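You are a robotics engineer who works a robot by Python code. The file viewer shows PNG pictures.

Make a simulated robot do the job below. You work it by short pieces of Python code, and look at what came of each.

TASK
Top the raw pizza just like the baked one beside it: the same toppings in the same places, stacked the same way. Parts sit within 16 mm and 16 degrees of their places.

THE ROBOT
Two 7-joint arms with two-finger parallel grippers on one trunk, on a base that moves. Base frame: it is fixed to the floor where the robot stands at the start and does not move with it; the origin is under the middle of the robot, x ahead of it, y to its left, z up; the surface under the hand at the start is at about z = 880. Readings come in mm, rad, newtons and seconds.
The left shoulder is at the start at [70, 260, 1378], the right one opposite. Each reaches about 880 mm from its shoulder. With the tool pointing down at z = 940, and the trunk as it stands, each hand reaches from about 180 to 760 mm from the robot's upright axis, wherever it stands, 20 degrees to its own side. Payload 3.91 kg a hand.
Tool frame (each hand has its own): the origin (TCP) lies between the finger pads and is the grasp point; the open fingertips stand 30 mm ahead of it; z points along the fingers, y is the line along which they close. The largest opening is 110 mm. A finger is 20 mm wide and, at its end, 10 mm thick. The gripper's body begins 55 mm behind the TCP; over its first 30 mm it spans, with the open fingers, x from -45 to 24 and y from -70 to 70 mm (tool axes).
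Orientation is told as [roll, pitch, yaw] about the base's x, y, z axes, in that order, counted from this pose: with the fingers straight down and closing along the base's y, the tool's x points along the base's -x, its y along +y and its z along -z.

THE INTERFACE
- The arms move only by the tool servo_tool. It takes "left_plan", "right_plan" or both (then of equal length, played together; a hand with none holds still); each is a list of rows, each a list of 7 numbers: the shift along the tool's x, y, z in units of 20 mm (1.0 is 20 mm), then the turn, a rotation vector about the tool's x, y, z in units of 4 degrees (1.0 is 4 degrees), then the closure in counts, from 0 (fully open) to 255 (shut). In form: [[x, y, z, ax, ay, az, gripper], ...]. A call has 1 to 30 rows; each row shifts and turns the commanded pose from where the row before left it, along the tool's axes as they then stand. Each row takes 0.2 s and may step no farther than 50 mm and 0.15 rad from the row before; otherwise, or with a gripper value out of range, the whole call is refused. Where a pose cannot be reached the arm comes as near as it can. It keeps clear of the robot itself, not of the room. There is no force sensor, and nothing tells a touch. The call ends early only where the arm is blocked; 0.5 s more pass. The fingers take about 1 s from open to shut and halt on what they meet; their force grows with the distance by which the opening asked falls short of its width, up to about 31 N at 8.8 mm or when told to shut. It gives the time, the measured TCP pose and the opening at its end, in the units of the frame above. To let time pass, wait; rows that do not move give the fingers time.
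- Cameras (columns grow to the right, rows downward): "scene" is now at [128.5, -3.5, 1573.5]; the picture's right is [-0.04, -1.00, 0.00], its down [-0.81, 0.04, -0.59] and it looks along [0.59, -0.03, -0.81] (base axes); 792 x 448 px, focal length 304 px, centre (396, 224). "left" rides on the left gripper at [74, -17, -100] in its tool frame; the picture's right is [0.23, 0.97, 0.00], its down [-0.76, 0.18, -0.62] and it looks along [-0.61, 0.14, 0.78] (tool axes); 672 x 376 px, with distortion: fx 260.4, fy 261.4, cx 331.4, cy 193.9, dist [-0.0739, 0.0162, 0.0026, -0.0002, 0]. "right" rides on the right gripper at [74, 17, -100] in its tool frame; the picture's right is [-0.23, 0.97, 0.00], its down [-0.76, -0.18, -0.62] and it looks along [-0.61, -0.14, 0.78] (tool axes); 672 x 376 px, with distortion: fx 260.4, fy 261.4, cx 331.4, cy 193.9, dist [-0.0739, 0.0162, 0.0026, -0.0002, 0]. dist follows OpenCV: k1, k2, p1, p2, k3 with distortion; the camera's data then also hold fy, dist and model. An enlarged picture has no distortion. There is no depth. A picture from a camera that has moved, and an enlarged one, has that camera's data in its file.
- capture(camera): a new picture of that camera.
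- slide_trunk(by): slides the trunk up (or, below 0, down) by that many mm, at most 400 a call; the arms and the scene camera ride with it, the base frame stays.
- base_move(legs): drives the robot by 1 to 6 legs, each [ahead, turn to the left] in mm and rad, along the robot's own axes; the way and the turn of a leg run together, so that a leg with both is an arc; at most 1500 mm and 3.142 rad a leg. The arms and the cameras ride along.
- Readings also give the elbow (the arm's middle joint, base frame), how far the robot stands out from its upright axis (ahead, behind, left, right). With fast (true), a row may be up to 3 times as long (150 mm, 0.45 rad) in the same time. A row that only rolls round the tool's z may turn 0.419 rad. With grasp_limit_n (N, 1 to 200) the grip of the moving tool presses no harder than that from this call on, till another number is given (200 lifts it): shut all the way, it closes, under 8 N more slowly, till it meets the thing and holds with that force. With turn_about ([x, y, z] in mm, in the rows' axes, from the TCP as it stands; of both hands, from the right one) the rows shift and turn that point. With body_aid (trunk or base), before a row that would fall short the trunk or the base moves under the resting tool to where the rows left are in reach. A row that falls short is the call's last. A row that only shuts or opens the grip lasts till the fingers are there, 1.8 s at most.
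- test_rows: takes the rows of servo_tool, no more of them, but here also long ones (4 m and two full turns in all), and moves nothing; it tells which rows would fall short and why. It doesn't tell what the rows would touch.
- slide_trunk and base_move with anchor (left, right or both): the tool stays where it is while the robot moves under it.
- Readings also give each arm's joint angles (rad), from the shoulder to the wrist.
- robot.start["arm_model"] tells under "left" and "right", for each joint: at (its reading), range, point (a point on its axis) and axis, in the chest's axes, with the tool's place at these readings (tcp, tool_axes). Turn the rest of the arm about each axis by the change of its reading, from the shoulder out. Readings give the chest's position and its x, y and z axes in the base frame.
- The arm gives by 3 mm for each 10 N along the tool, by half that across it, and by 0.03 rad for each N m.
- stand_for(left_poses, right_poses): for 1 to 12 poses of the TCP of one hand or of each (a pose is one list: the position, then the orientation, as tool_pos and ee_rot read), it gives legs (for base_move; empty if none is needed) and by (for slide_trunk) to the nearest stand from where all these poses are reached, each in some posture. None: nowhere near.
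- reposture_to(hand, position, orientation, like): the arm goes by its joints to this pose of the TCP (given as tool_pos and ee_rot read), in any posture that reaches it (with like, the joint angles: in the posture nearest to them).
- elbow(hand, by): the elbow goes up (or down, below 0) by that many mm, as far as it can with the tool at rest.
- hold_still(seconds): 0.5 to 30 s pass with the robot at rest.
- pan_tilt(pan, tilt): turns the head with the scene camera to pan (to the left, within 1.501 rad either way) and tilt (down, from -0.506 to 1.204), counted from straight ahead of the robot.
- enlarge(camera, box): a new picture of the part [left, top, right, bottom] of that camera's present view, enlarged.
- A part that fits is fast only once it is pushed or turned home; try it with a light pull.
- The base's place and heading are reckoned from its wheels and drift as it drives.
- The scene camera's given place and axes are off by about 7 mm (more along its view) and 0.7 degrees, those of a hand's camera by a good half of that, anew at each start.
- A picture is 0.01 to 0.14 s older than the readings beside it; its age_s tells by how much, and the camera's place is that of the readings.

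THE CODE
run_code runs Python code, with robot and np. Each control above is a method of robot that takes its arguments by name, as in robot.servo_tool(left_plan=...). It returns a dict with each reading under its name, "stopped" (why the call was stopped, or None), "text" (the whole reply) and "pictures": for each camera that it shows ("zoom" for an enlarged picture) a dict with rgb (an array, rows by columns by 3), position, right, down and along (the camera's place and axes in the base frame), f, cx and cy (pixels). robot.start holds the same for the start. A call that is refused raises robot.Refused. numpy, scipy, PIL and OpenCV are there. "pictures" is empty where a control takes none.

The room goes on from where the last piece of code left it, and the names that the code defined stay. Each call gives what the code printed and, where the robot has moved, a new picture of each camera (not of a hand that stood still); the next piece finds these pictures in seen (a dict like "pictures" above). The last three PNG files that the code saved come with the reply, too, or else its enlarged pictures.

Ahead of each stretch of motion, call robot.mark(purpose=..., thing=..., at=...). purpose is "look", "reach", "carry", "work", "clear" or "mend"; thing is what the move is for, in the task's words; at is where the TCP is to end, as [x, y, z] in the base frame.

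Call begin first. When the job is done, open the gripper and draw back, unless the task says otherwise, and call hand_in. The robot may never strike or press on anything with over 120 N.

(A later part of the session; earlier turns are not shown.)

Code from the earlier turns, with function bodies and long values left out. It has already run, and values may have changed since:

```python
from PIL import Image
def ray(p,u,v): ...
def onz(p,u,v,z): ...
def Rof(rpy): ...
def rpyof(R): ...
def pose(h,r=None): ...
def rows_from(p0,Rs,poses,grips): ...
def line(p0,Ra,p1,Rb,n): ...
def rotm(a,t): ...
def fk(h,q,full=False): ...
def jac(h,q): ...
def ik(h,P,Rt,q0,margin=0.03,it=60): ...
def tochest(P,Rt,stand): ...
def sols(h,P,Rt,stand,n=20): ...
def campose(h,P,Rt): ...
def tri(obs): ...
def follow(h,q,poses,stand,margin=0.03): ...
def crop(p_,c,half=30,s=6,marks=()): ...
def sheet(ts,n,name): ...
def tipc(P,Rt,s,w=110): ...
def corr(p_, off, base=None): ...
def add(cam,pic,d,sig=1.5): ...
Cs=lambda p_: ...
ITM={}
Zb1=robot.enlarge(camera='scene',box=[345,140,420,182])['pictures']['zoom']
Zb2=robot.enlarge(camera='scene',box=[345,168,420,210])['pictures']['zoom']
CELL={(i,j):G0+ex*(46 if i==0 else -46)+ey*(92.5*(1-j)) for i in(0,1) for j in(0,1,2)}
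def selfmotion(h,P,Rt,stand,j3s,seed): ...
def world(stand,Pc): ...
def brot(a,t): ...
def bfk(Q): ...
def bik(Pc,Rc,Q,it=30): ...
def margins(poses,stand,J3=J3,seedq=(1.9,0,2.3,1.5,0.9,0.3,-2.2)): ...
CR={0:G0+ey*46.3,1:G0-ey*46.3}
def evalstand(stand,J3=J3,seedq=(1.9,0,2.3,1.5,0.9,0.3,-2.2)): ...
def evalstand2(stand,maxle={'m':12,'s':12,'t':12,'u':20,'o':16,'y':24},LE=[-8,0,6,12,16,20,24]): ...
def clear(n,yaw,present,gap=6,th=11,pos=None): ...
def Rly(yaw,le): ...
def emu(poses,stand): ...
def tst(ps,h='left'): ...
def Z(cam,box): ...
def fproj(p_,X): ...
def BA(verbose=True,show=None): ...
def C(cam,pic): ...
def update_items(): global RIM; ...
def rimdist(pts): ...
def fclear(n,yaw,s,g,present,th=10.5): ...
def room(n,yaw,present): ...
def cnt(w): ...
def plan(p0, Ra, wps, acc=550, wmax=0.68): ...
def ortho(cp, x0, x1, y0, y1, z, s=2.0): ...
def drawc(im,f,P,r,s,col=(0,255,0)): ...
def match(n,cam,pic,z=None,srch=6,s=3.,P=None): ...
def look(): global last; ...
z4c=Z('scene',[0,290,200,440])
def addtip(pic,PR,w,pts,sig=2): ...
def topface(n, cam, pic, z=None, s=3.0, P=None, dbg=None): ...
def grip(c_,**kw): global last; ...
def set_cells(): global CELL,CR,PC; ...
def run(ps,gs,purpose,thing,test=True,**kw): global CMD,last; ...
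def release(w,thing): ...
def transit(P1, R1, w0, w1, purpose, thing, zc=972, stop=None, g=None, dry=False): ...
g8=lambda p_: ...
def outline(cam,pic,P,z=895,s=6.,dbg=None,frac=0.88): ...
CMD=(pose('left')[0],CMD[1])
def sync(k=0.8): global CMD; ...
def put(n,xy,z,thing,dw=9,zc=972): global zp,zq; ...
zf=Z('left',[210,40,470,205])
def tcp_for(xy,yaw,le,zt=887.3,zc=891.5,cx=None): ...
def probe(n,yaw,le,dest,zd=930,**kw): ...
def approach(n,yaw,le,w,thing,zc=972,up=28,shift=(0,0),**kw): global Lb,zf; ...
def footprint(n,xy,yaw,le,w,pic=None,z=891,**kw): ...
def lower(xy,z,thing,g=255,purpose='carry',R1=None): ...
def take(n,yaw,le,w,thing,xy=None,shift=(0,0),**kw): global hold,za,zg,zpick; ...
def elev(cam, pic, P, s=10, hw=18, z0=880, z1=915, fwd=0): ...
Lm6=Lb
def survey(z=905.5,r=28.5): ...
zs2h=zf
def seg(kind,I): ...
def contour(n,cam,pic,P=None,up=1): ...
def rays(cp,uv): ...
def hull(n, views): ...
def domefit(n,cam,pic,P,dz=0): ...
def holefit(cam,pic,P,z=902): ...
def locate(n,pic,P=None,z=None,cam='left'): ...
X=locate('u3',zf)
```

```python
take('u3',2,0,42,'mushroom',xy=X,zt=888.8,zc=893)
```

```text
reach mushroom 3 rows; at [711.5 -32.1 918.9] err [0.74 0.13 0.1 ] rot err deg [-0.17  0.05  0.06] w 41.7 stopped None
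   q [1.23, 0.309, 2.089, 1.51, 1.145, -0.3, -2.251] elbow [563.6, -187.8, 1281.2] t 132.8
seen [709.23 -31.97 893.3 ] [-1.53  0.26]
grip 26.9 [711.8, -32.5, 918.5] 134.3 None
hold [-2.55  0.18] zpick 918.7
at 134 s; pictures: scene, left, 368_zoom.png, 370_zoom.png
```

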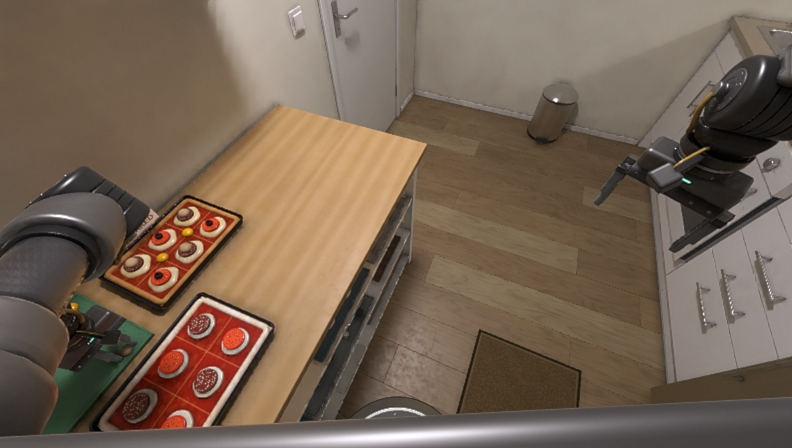

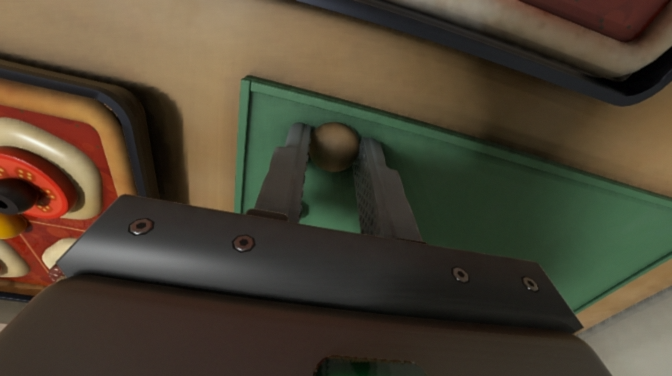

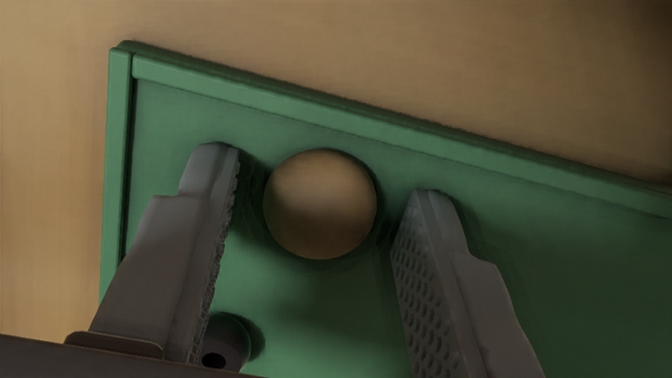

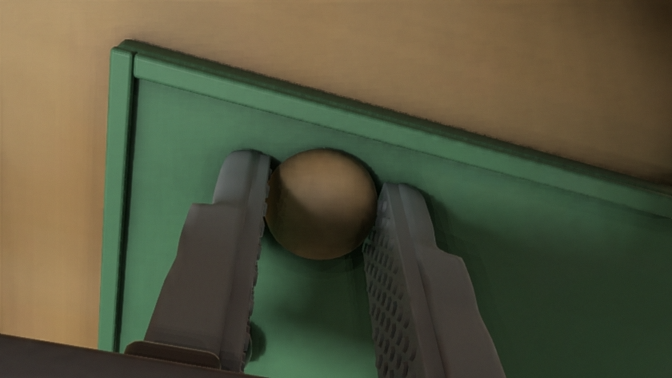

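```python
def transit(P1,R1,w0,w1,purpose,thing,zc=982,stop=None,g=None,dry=False):
    p,Ra=CMD;P1=np.array(P1,float);wps=[([p[0],p[1],zc],Ra,min(38,zc-p[2]-20),130)]
    if stop is not None: wps+=[([P1[0],P1[1],zc],R1,min(30,(zc-stop)*0.9),230),([P1[0],P1[1],stop],R1,0,100)]
    else: wps+=[([P1[0],P1[1],zc],R1,min(25,(zc-P1[2])*0.45),230),([P1[0],P1[1],P1[2]+10],R1,0,100),(P1,R1,0,40)]
    ps,aa=plan(p,Ra,wps)
    gs=[g]*len(ps) if g is not None else [cnt(w0 if a<1.15 else w1) for a in aa]
    if dry: return robot.test_rows(left_plan=rows_from(*CMD,ps,gs))['text'],len(ps)
    return run(ps,gs,purpose,thing)
wo=put('u3',CELL[1,1]+[0.7,-0.4],zpick+26.2,'mushroom',dw=11,zc=982)
print(locate('u3',zp,CELL[1,1],25.6),locate('u3',zq,CELL[1,1],25.6),CELL[1,1])
for y in (35,45,55,90): probe('o3',y,0,CELL[1,0],946,zt=890.5)
approach('o3',45,0,30,'olive',zc=982,zt=890.5)
X=locate('o3',zf);print(X,ITM['o3']);footprint('o3',X[:2],45,0,30,zt=890.5)
Image.fromarray(np.hstack([zp['rgb'],zq['rgb']])).save('p.png')
```

```text
carry mushroom 12 rows; at [492.  -56.2 946.3] err [-0.35  1.25  1.4 ] rot err deg [-0.12  0.05  0.06] w 26.9 stopped None
   q [1.241, -0.119, 2.208, 2.238, 1.229, -0.668, -2.524] elbow [428.8, -274.0, 1276.4] t 137.1
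grip 37.8 [492.0, -56.4, 946.2] 137.6 None
weak dome fit 1.4861124917307933
weak dome fit 0.942176171124224
[491.11 -56.38 918.9 ] [491.33 -56.41 918.9 ] [489.1  -56.87]
o3 35 0 room [4. 8. 4.] margin [0.41 0.17] j4,j7 [1.3  2.32] [-1.59 -2.46] every row is in reach
o3 45 0 room [4.7 8.  5. ] margin [0.41 0.17] j4,j7 [1.3  2.32] [-1.41 -2.28] every row is in reach
o3 55 0 room [5.5 8.  5.5] margin [0.41 0.17] j4,j7 [1.3  2.32] [-1.24 -2.11] every row is in reach
o3 90 0 room [5.2 8.  5.5] margin [0.41 0.17] j4,j7 [1.3  2.32] [-0.63 -1.5 ] every row is in reach
reach olive 12 rows; at [760.8 -48.6 948.6] err [-0.06 -0.24  0.1 ] rot err deg [ 0.08  0.08 -0.37] w 29.5 stopped None
   q [1.332, 0.396, 2.089, 1.37, 1.115, -0.133, -1.459] elbow [590.2, -173.9, 1323.7] t 140.5
[762.05 -50.05 902.  ] [760.86 -48.36 895.  ]
at 141 s; pictures: scene, left, o.png, p.png
```

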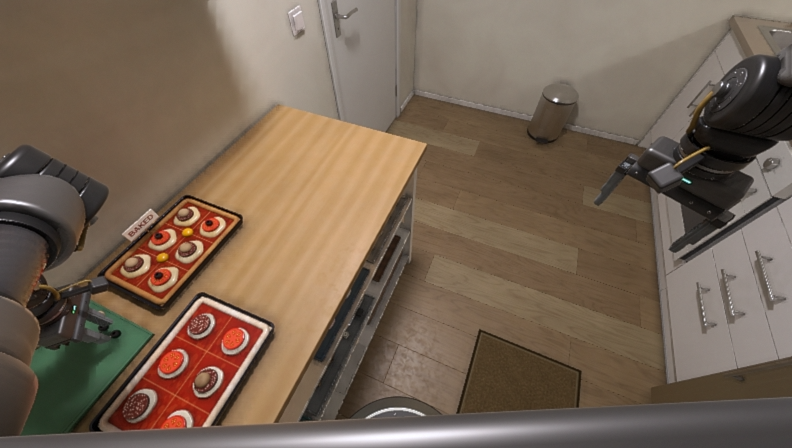

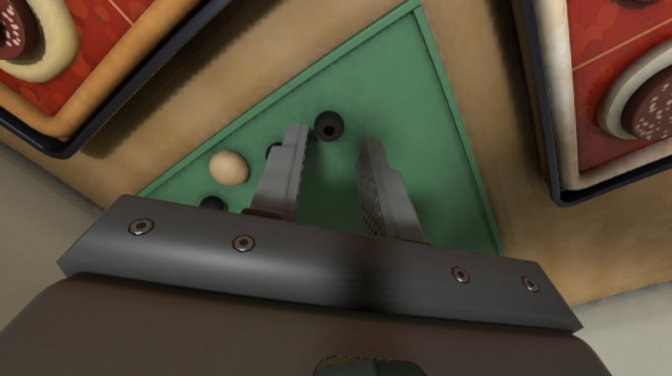

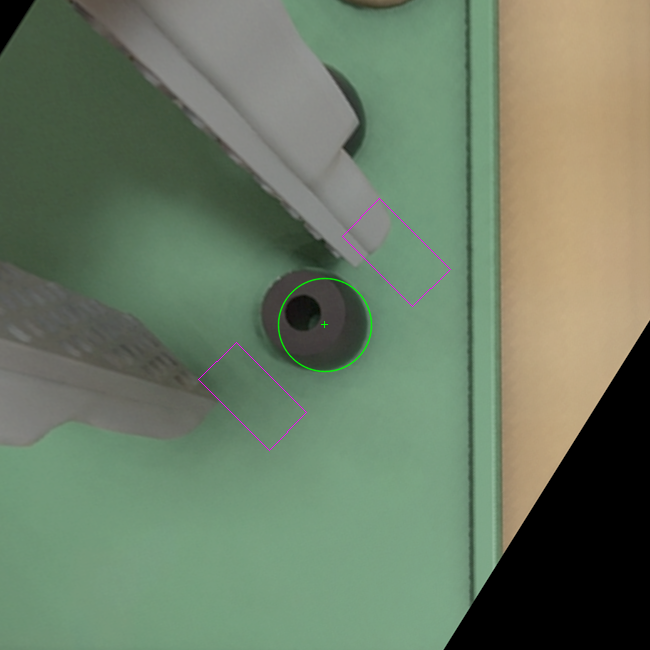

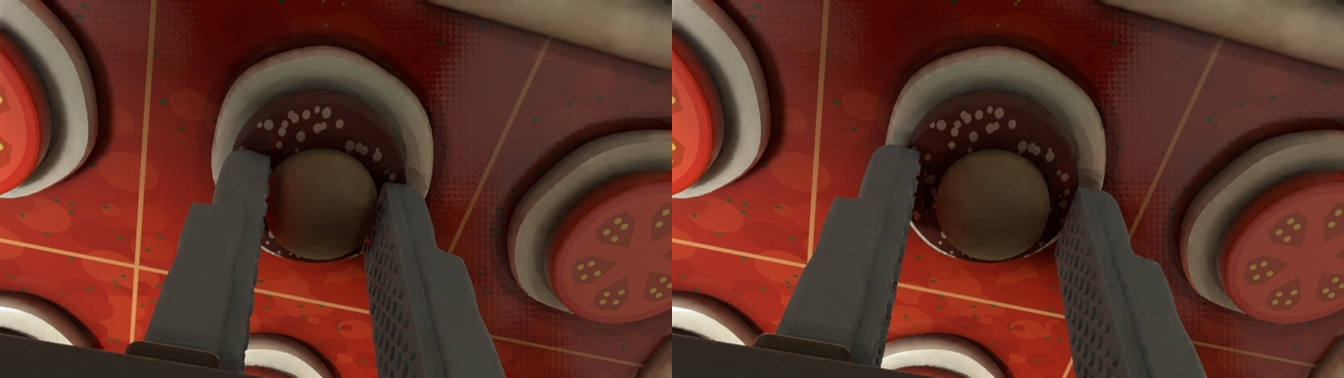

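```python
_hf=holefit
def locate(n,pic,P=None,z=None,cam='left'):
    P=ITM[n] if P is None else P
    if n[0]=='m': return outline(cam,pic,P,z=z or 895)[0]
    if n[0] in 'yu': return domefit(n,cam,pic,P,z or 0)
    if n[0]=='o': return holefit(cam,pic,P,900+(z or 0))
    X,sc,uv=match(n,cam,pic,P=P,z=z,srch=9)
    if sc<0.5: print('weak match',sc)
    return X
for n,vs in {'o1':[('scene',Zb1),('scene',z4c),('left',zs2h)],'o2':[('scene',Zb2),('scene',z4c),('left',Lm6)],'o3':[('scene',Zb2),('scene',z4c),('left',zf)]}.items():
    Xs=np.array([locate(n,pic,cam=cam)[:2] for cam,pic in vs]);print(n,Xs.round(1).tolist());ITM[n][:2]=Xs.mean(0)
X=locate('o3',zf)
take('o3',45,0,29.5,'olive',xy=X,zt=890,zc=894)
```

```text
o1 [[878.1, -40.8], [878.8, -40.6], [877.1, -41.0]]
o2 [[801.8, -48.1], [802.7, -47.8], [803.7, -48.8]]
o3 [[761.9, -48.3], [762.7, -48.2], [762.5, -49.2]]
reach olive 3 rows; at [762.7 -46.7 919.4] err [ 0.13  2.54 -0.6 ] rot err deg [0.04 0.04 0.15] w 29.5 stopped None
   q [1.272, 0.41, 2.136, 1.279, 1.072, -0.138, -1.391] elbow [592.0, -159.2, 1301.0] t 141.6
seen [763.38 -48.05 900.  ] [0.81 1.19]
grip 18.9 [762.6, -50.5, 920.0] 143.0 None
hold [0.65 1.58] zpick 919.7
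at 143 s; pictures: scene, left, 388_zoom.png, 390_zoom.png
```

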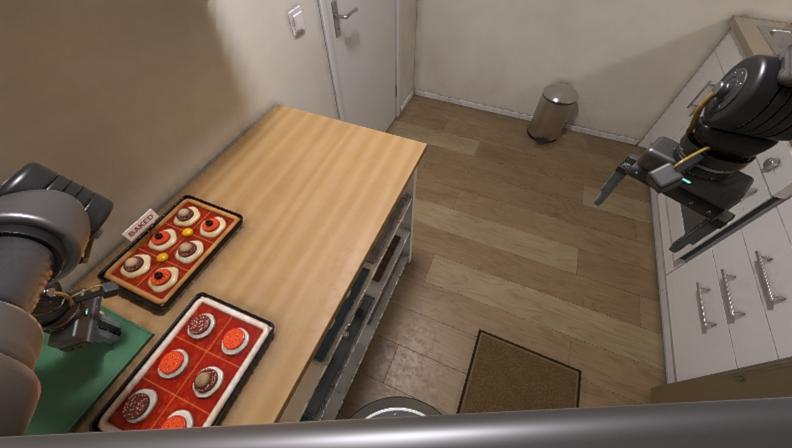

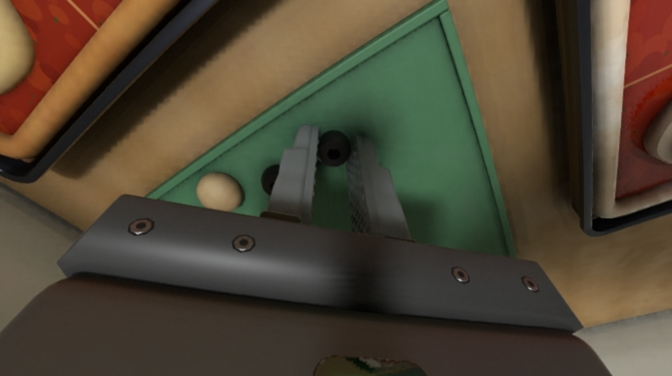

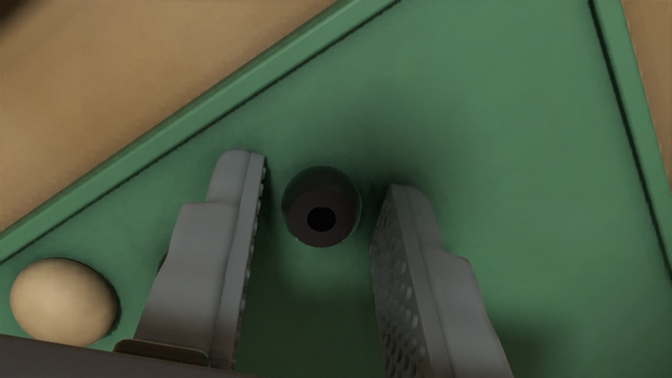

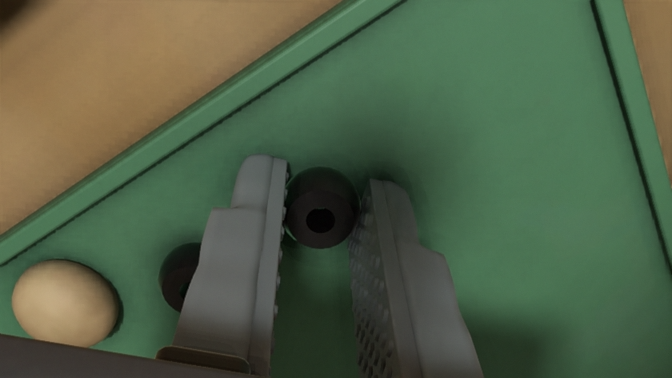

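```python
def sync(k=0.8):
    global CMD
    CMD=(CMD[0]+min(k,0.3)*(pose('left')[0]-CMD[0]),CMD[1])
hold=np.array([0.6,0.3])
wo=put('o3',CELL[1,0]+[0.3,0.8],zpick+26.0,'olive',dw=11,zc=982)
print(locate('o3',zp,CELL[1,0],25.6),locate('o3',zq,CELL[1,0],25.6),CELL[1,0])
for y in (45,60,70): probe('o2',y,0,CELL[1,2],946,zt=890.5)
approach('o2',62,0,30,'olive',zc=982,zt=890)
X=locate('o2',zf);print(X,ITM['o2']);footprint('o2',X[:2],62,0,30,zt=890)
Image.fromarray(np.hstack([zp['rgb'],zq['rgb']])).save('p.png')
```

```text
carry olive 13 rows; at [485.3  33.5 946.3] err [-1.27  1.9   0.6 ] rot err deg [0.08 0.   0.15] w 18.6 stopped None
   q [1.21, 0.274, 2.409, 2.327, 1.255, -0.747, -2.288] elbow [550.7, -194.7, 1266.4] t 146.1
grip 29.6 [486.9, 32.3, 945.1] 146.8 None
[487.68  24.92 925.6 ] [485.68  34.29 925.6 ] [486.87  31.1 ]
o2 45 0 room [1.5 8.  1.5] margin [0.39 0.17] j4,j7 [1.06 2.12] [-1.3 -1.4] every row is in reach
o2 60 0 room [2. 8. 2.] margin [0.39 0.17] j4,j7 [1.06 2.12] [-1.04 -1.14] every row is in reach
o2 70 0 room [2.5 8.  2.5] margin [0.39 0.17] j4,j7 [1.06 2.12] [-0.86 -0.96] every row is in reach
reach olive 13 rows; at [801.3 -47.5 950.1] err [-1.45  0.76  2.1 ] rot err deg [ 0.05 -0.03 -0.24] w 29.6 stopped None
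   q [1.363, 0.518, 2.182, 1.168, 1.035, 0.023, -1.117] elbow [617.7, -139.6, 1337.1] t 150.0
[802.81 -47.83 900.  ] [802.75 -48.26 895.  ]
at 150 s; pictures: scene, left, o.png, p.png
```

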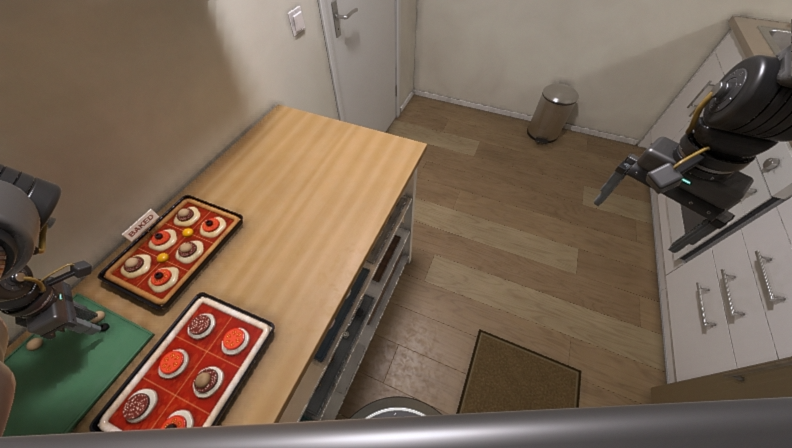

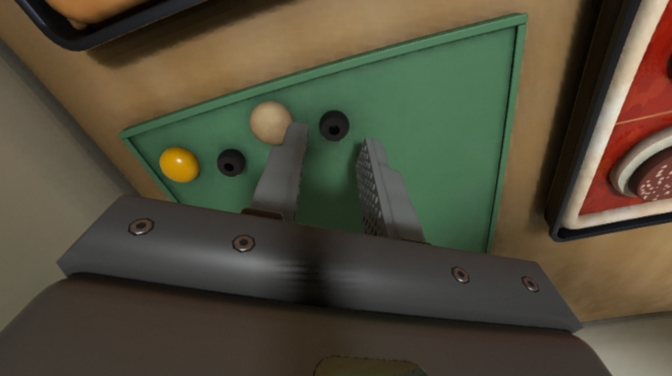

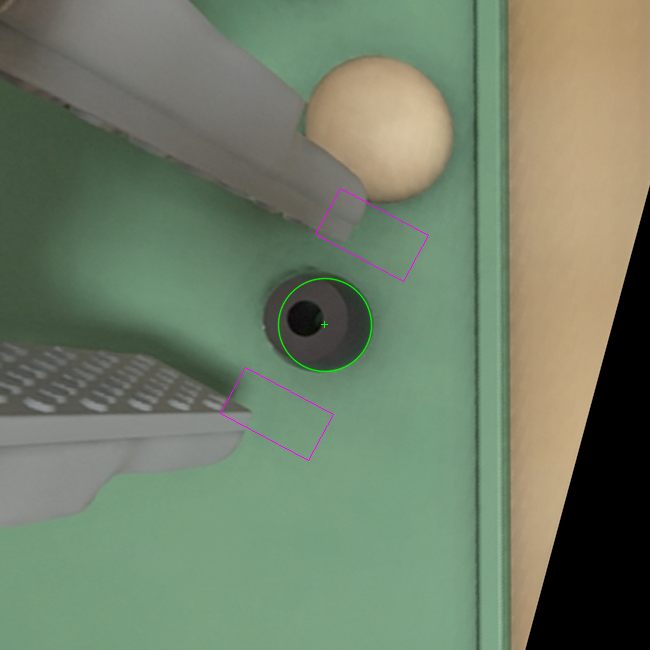

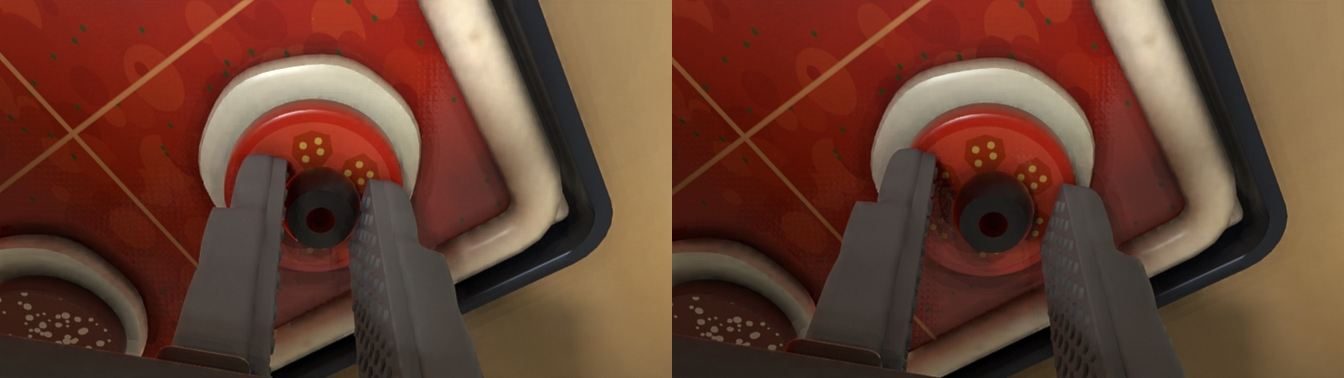

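```python
take('o2',62,0,29.6,'olive',xy=X,shift=(-2.2,1.2),zt=890,zc=894)
```

```text
reach olive 3 rows; at [800.  -45.5 918.8] err [-0.61  1.13 -1.2 ] rot err deg [ 0.05 -0.03 -0.24] w 29.6 stopped None
   q [1.293, 0.529, 2.232, 1.096, 1.004, 0.01, -1.077] elbow [618.5, -128.1, 1312.8] t 151.0
seen [803.5  -47.39 900.  ] [0.69 0.44]
grip 18.9 [800.3, -45.8, 918.3] 152.4 None
hold [ 1.2  -0.46] zpick 918.55
at 152 s; pictures: scene, left, 407_zoom.png, 409_zoom.png
```

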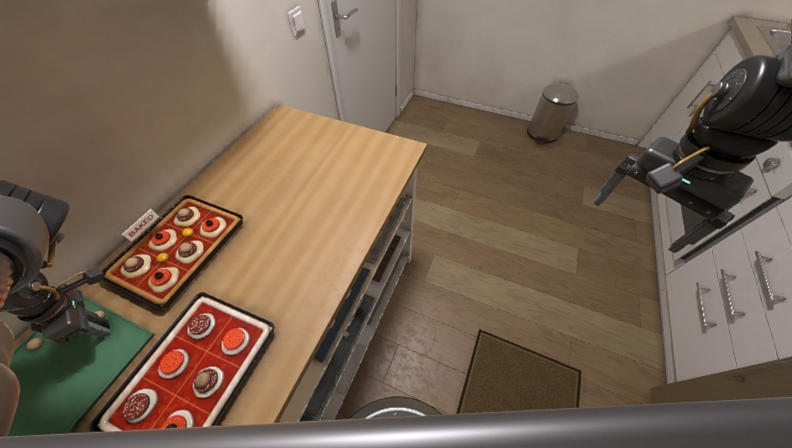

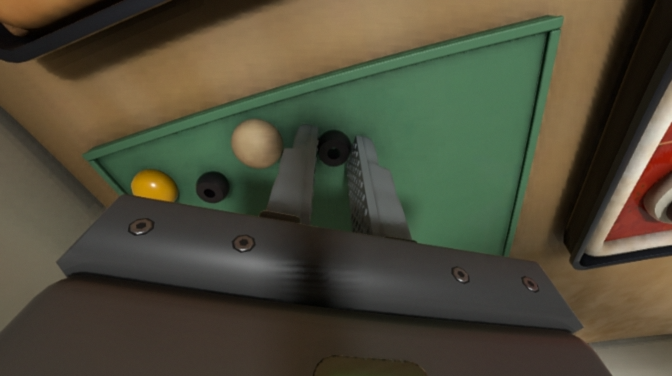

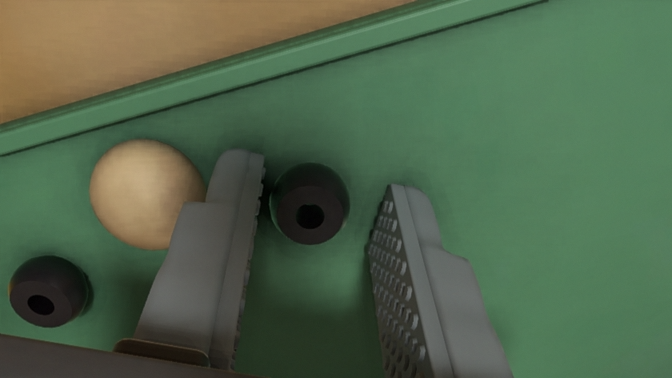

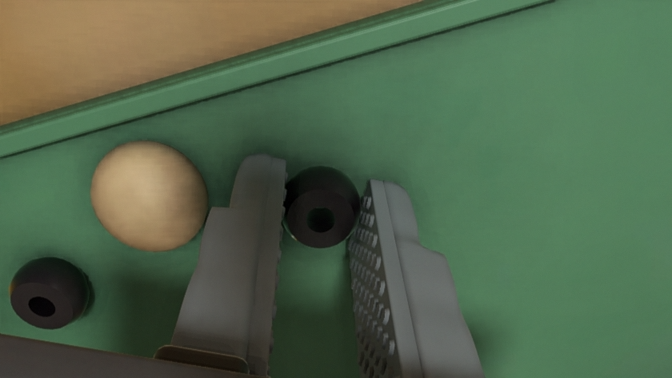

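```python
hold=np.array([0.6,0.0])
wo=put('o2',CELL[1,2]+[1,-0.5],zpick+26.3,'olive',dw=11,zc=982)
print(locate('o2',zq,CELL[1,2],25.6),CELL[1,2])
Image.fromarray(np.hstack([zp['rgb'],zq['rgb']])).save('p.png')
for y,le in ((-10,8),(0,8),(10,8),(20,8)): probe('o1',y,le,CELL[0,1],946,zt=890)
for y,le in ((80,0),(90,0),(100,0)): probe('u2',y,le,CELL[0,2],946,zt=889)
```

```text
carry olive 14 rows; at [ 490.2 -145.   945.8] err [-1.53  0.34  0.95] rot err deg [ 0.02 -0.08 -0.24] w 19.0 stopped None
   q [1.415, -0.286, 2.306, 2.11, 0.932, -0.508, -1.08] elbow [377.3, -316.1, 1338.8] t 155.6
grip 29.9 [489.4, -146.6, 944.8] 156.4 None
[ 490.26 -141.03  925.6 ] [ 491.33 -144.84]
o1 -10 8 room [7.5 8.  7.5] margin [0.37 0.34] j4,j7 [0.72 2.09] [-2.08 -2.65] every row is in reach
o1 0 8 room [8. 8. 8.] margin [0.38 0.37] j4,j7 [0.73 2.09] [-1.91 -2.43] every row is in reach
o1 10 8 room [7.5 8.  7.5] margin [0.37 0.36] j4,j7 [0.72 2.09] [-1.72 -2.22] every row is in reach
o1 20 8 room [7.3 8.  7.5] margin [0.35 0.35] j4,j7 [0.7  2.08] [-1.53 -2.02] every row is in reach
u2 80 0 room [3.4 8.  3.5] margin [0.36 0.29] j4,j7 [0.72 1.89] [-0.49 -0.79] every row is in reach
u2 90 0 room [3.7 8.  4. ] margin [0.36 0.29] j4,j7 [0.72 1.89] [-0.31 -0.62] every row is in reach
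u2 100 0 room [3.5 4.  3.5] margin [0.36 0.29] j4,j7 [0.72 1.89] [-0.14 -0.44] every row is in reach
at 156 s; pictures: scene, left, p.png
```

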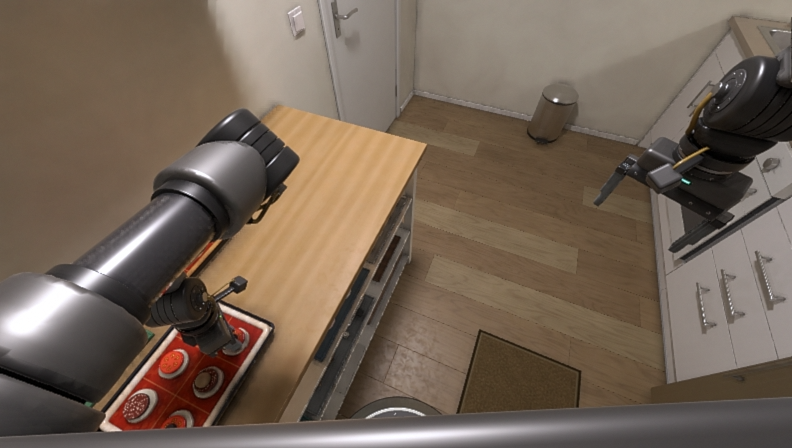

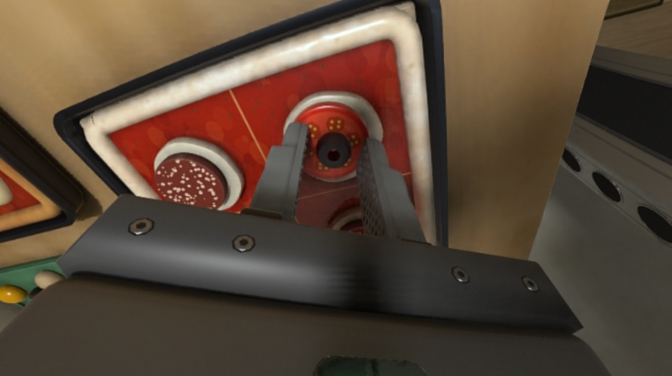

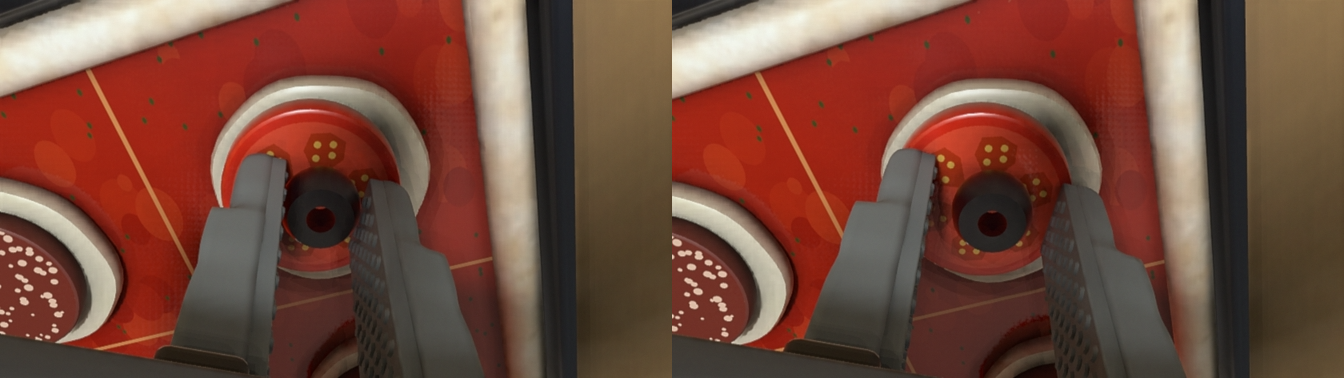

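```python
approach('u2',88,0,39,'mushroom',zc=982,zt=888.8,zc_=None) if False else approach('u2',88,0,39,'mushroom',zc=982,shift=(-1,-2),zt=888.8)
X=locate('u2',zf);print(X,ITM['u2']);footprint('u2',X[:2]+[-1,-2],88,0,39,zt=888.8)
```

```text
reach mushroom 13 rows; at [839.  -59.3 946.7] err [ 0.05  1.89 -0.1 ] rot err deg [-0.17  0.01  0.01] w 39.2 stopped None
   q [1.346, 0.627, 2.283, 0.913, 0.995, 0.185, -0.572] elbow [640.2, -98.5, 1333.8] t 159.5
[842.11 -58.47 893.3 ] [839.95 -59.19 894.  ]
at 160 s; pictures: scene, left, o.png
```

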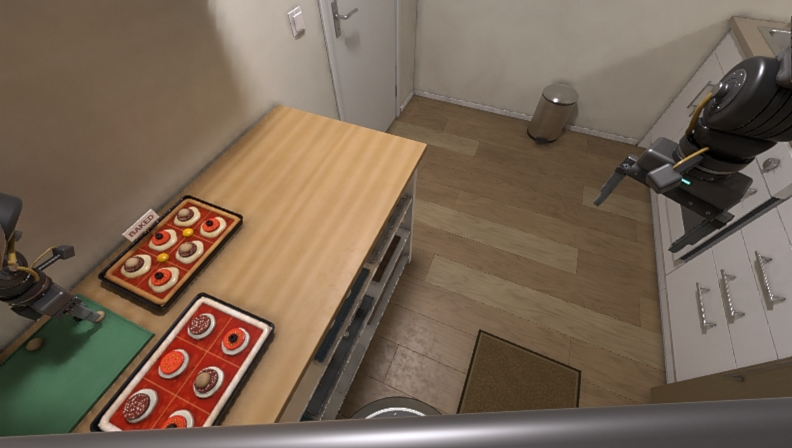

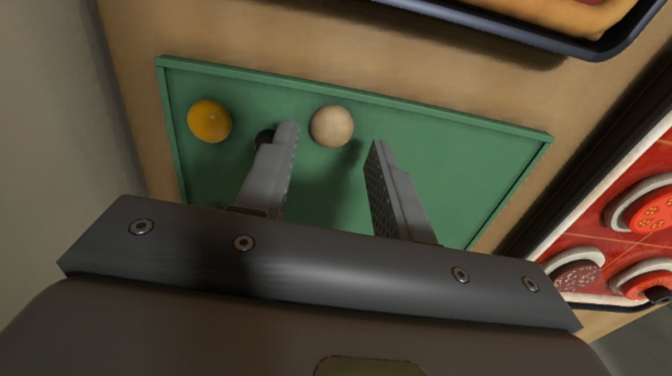

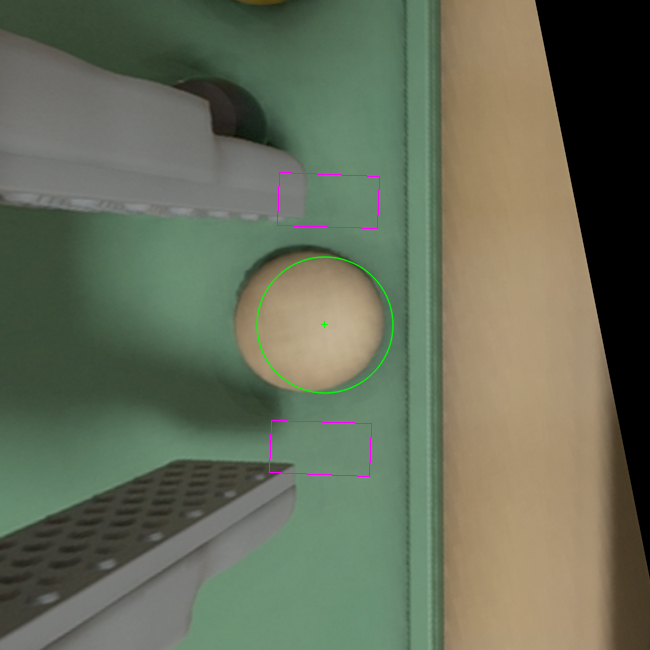

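```python
take('u2',88,0,39,'mushroom',xy=(X+ITM['u2'])/2,shift=(-0.3,-1.3),zt=888.8,zc=893)
wo=put('u2',CELL[0,2]+[0.5,0.5],zpick+26.2,'mushroom',dw=11,zc=982)
Image.fromarray(np.hstack([zp['rgb'],zq['rgb']])).save('p.png')
approach('o1',15,8,32,'olive',zc=982,zt=889.5)
X=locate('o1',zf);print(X,ITM['o1']);footprint('o1',X[:2],15,8,32,zt=889.5,cx=1.5)
```

```text
reach mushroom 3 rows; at [842.2 -59.4 918.5] err [ 1.47  0.73 -0.3 ] rot err deg [-0.17  0.01 -0.11] w 39.2 stopped None
   q [1.239, 0.653, 2.318, 0.763, 1.002, 0.18, -0.482] elbow [637.5, -82.5, 1303.0] t 160.6
seen [840.84 -58.91 893.3 ] [-0.19 -0.08]
grip 26.3 [842.4, -59.8, 918.5] 162.0 None
hold [0.44 1.21] zpick 918.5
carry mushroom 13 rows; at [ 586.  -143.4  946.4] err [-0.35 -0.25  1.7 ] rot err deg [-0.18 -0.11  0.01] w 26.3 stopped None
   q [1.414, -0.086, 2.204, 1.89, 0.991, -0.344, -0.665] elbow [452.5, -287.9, 1339.5] t 165.0
grip 37.5 [586.2, -142.7, 944.1] 165.8 None
reach olive 15 rows; at [877.1 -41.9 948.4] err [-0.33 -0.96 -0.2 ] rot err deg [-0.08  0.08 -0.28] w 34.0 stopped None
   q [1.187, 0.588, 1.963, 0.768, 1.086, -0.103, -1.578] elbow [626.1, -97.0, 1298.7] t 169.8
[877.91 -41.49 900.  ] [877.97 -40.8  895.  ]
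at 170 s; pictures: scene, left, p.png, o.png
```

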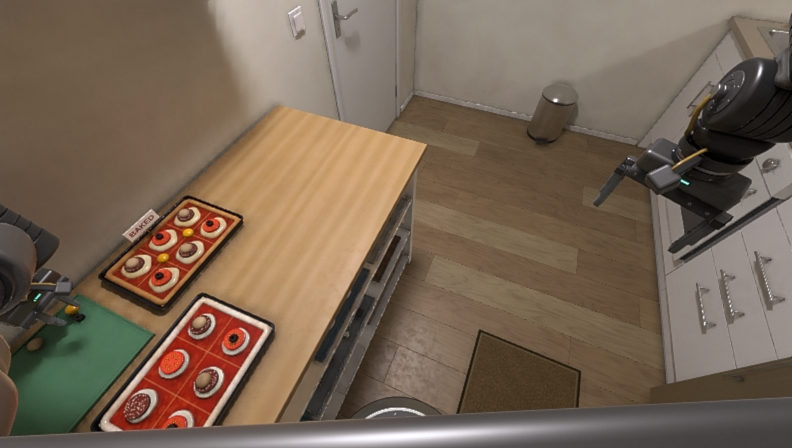

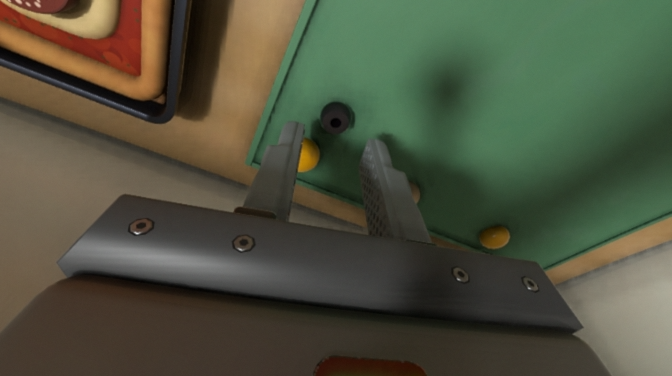

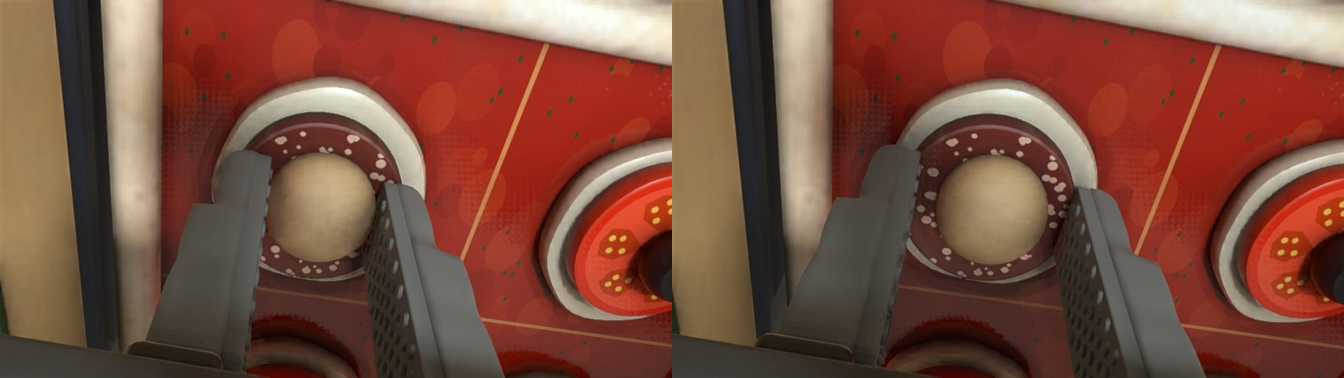

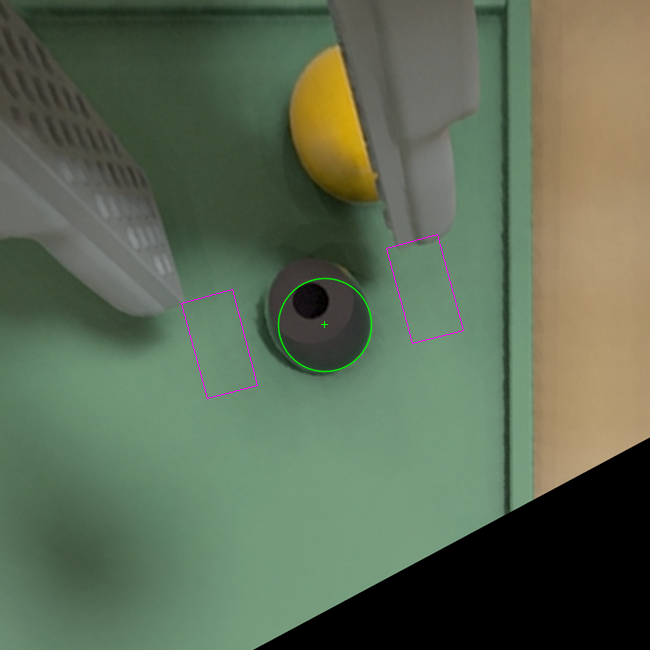

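```python
take('o1',15,8,32,'olive',xy=X,zt=889.5,zc=894,cx=1.5)
wo=put('o1',CELL[0,1]+[-0.7,0],zpick+26.0,'olive',dw=11,zc=982)
Image.fromarray(np.hstack([zp['rgb'],zq['rgb']])).save('p.png')
for y,le in ((5,12),(10,12),(10,14)): probe('u1',y,le,CELL[0,0],946,zt=888.5)
approach('u1',8,13,42,'mushroom',zc=982,zt=888.5)
X=locate('u1',zf);print(X,ITM['u1']);footprint('u1',X[:2],8,13,42,zt=888.5)
```

```text
reach olive 3 rows; at [875.3 -43.2 921.1] err [-0.46 -1.14  0.5 ] rot err deg [0.02 0.16 0.19] w 31.7 stopped None
   q [1.117, 0.618, 2.025, 0.644, 1.035, -0.072, -1.499] elbow [628.7, -78.7, 1276.4] t 171.1
seen [876.84 -41.42 900.  ] [-1.06  0.06]
grip 19.0 [875.6, -43.0, 920.8] 172.7 None
hold [1.87 1.08] zpick 920.95
carry olive 13 rows; at [581.5 -54.3 946.9] err [ 0.    1.24 -0.05] rot err deg [0.02 0.16 0.13] w 19.0 stopped None
   q [1.22, -0.096, 2.049, 2.086, 1.152, -0.627, -2.101] elbow [440.5, -273.9, 1271.4] t 175.7
grip 30.1 [582.1, -55.9, 946.8] 176.3 None
u1 5 12 room [8. 8. 8.] margin [0.24 0.27] j4,j7 [0.59 2.18] [-1.92 -2.72] every row is in reach
u1 10 12 room [8. 8. 8.] margin [0.24 0.27] j4,j7 [0.59 2.18] [-1.84 -2.59] every row is in reach
u1 10 14 room [8. 8. 8.] margin [0.31 0.27] j4,j7 [0.66 2.2 ] [-1.75 -2.55] every row is in reach
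reach mushroom 13 rows; at [910.2  40.4 949.1] err [-0.86  0.2   1.12] rot err deg [-0.1  -0.08  0.11] w 41.9 stopped None
   q [1.127, 0.731, 2.028, 0.73, 1.007, -0.164, -1.792] elbow [642.8, -42.2, 1290.1] t 179.4
[913.31  40.28 893.3 ] [914.01  40.61 894.  ]
at 179 s; pictures: scene, left, p.png, o.png
```

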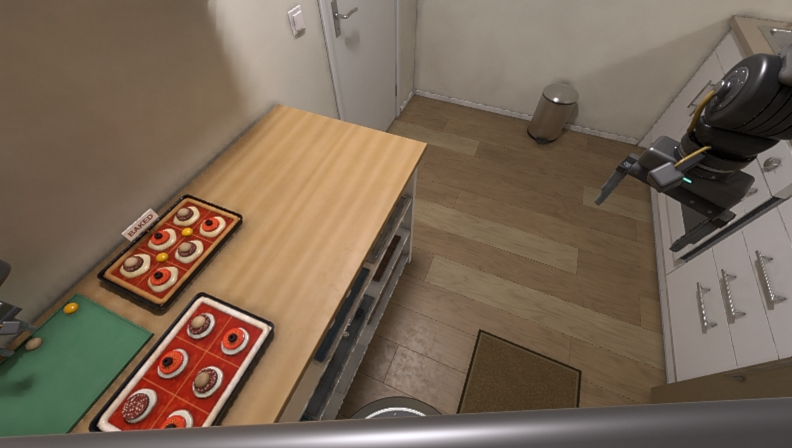

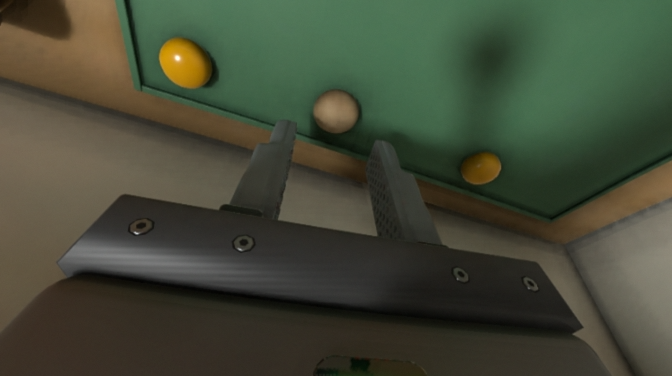

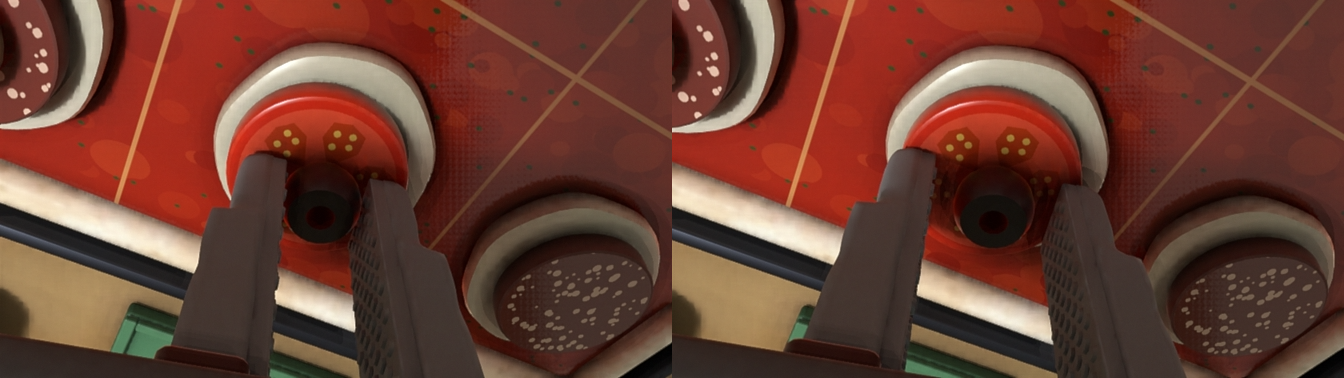

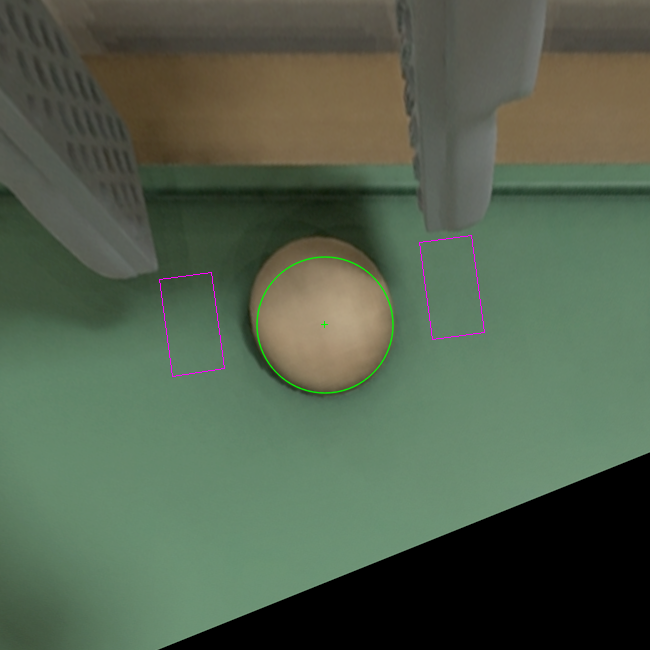

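```python
take('u1',8,13,42,'mushroom',xy=X,zt=888.5,zc=893)
wo=put('u1',CELL[0,0]+[1,-0.5],zpick+26.2,'mushroom',dw=11,zc=982)
Image.fromarray(np.hstack([zp['rgb'],zq['rgb']])).save('p.png')
for y,le in ((5,15),(8,16)): probe('y1',y,le,CR[0],930,zt=888)
approach('y1',6,16,42,'yellow cherry tomato',zc=982,zt=888,cx=4.5)
X=locate('y1',zf);print(X,ITM['y1']);footprint('y1',X[:2],6,16,42,zt=888,cx=4.5)
```

```text
reach mushroom 3 rows; at [909.4  39.4 921.3] err [-1.3  -0.52  1.32] rot err deg [-0.21 -0.09  0.08] w 41.9 stopped None
   q [1.042, 0.757, 2.098, 0.599, 0.955, -0.136, -1.717] elbow [641.8, -21.9, 1272.5] t 180.6
seen [912.41  39.92 893.3 ] [-0.9  -0.36]
grip 26.7 [909.3, 39.6, 920.9] 182.3 None
hold [3.72 1.08] zpick 921.0999999999999
carry mushroom 14 rows; at [581.2  31.5 946.8] err [ 2.08 -0.43 -0.5 ] rot err deg [ 0.06 -0.06  0.09] w 26.7 stopped None
   q [1.176, 0.159, 2.208, 2.185, 1.185, -0.841, -2.599] elbow [517.3, -214.0, 1257.7] t 185.5
grip 37.4 [581.3, 31.3, 946.7] 186.1 None
y1 5 15 room [8. 8. 8.] margin [0.24 0.27] j4,j7 [0.59 2.24] [-1.28 -2.29] every row is in reach
y1 8 16 room [8. 8. 8.] margin [0.28 0.27] j4,j7 [0.63 2.24] [-1.24 -2.15] every row is in reach
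reach yellow cherry tomato 13 rows; at [913.8 157.2 948.5] err [1.14 0.35 0.91] rot err deg [-0.17  0.05 -0.09] w 41.7 stopped None
   q [1.014, 0.915, 2.189, 0.717, 0.97, -0.225, -2.021] elbow [656.6, 31.4, 1286.9] t 189.1
[914.3  155.19 892.  ] [916.02 157.2  899.  ]
at 189 s; pictures: scene, left, p.png, o.png
```

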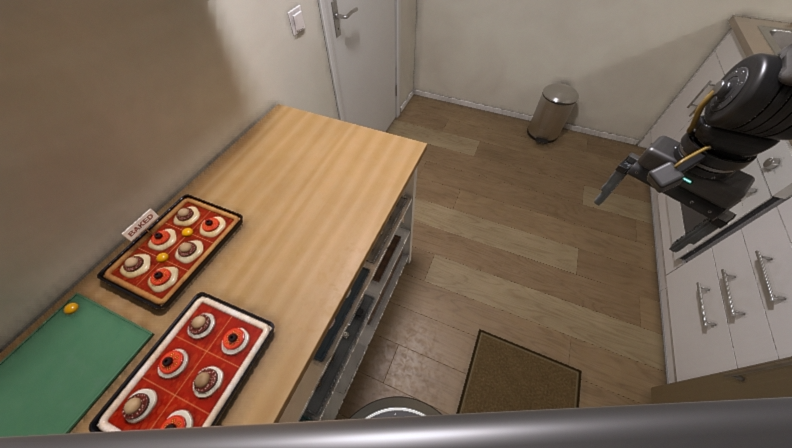

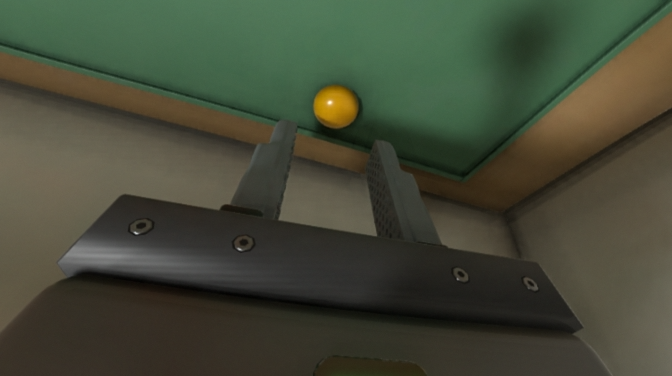

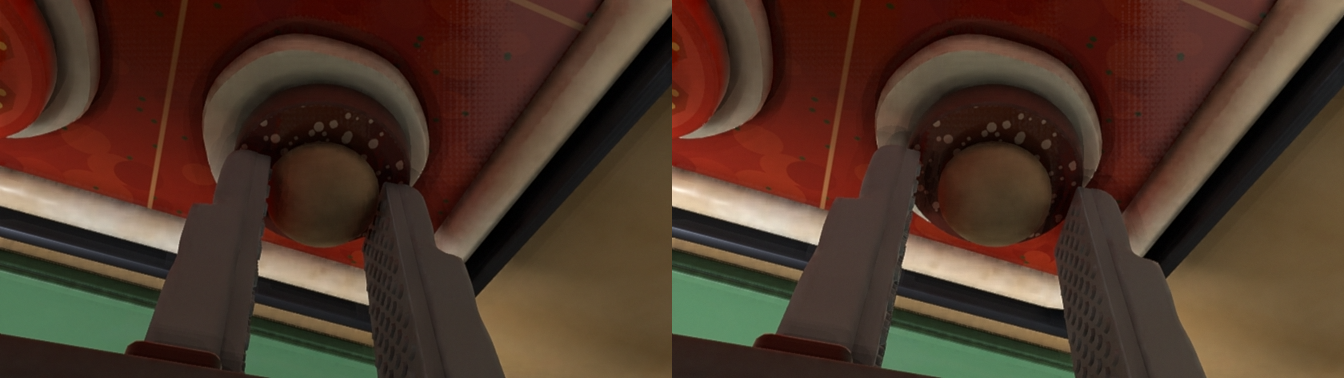

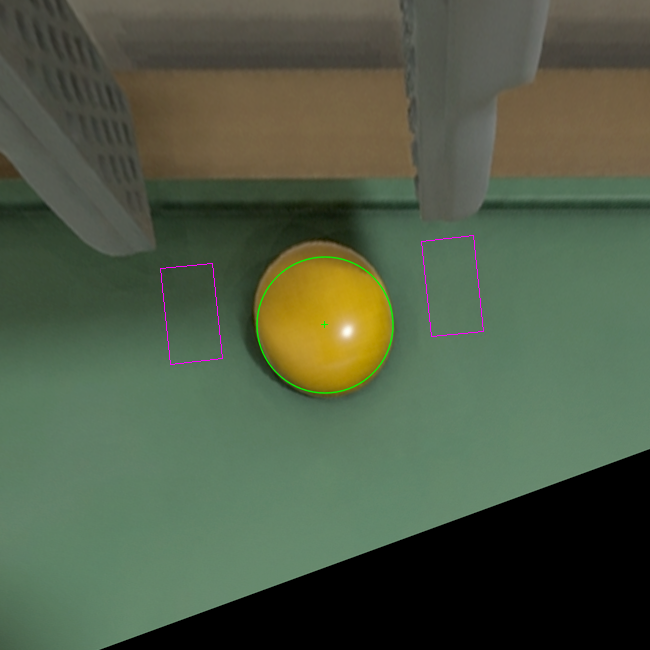

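```python
take('y1',6,16,42,'yellow cherry tomato',xy=X*0.7+ITM['y1']*0.3,zt=887.3,zc=891.5,cx=4.5)
```

```text
reach yellow cherry tomato 3 rows; at [912.2 156.1 919.4] err [0.54 0.64 0.51] rot err deg [-0.06  0.07 -0.06] w 41.4 stopped None
   q [0.883, 0.909, 2.22, 0.585, 0.929, -0.253, -1.888] elbow [648.8, 46.9, 1264.3] t 190.1
seen [915.44 155.93 892.  ] [0.63 0.14]
grip 25.7 [911.7, 156.2, 919.4] 191.8 None
hold [4.29 1.25] zpick 919.4
at 192 s; pictures: scene, left, 481_zoom.png, 483_zoom.png
```

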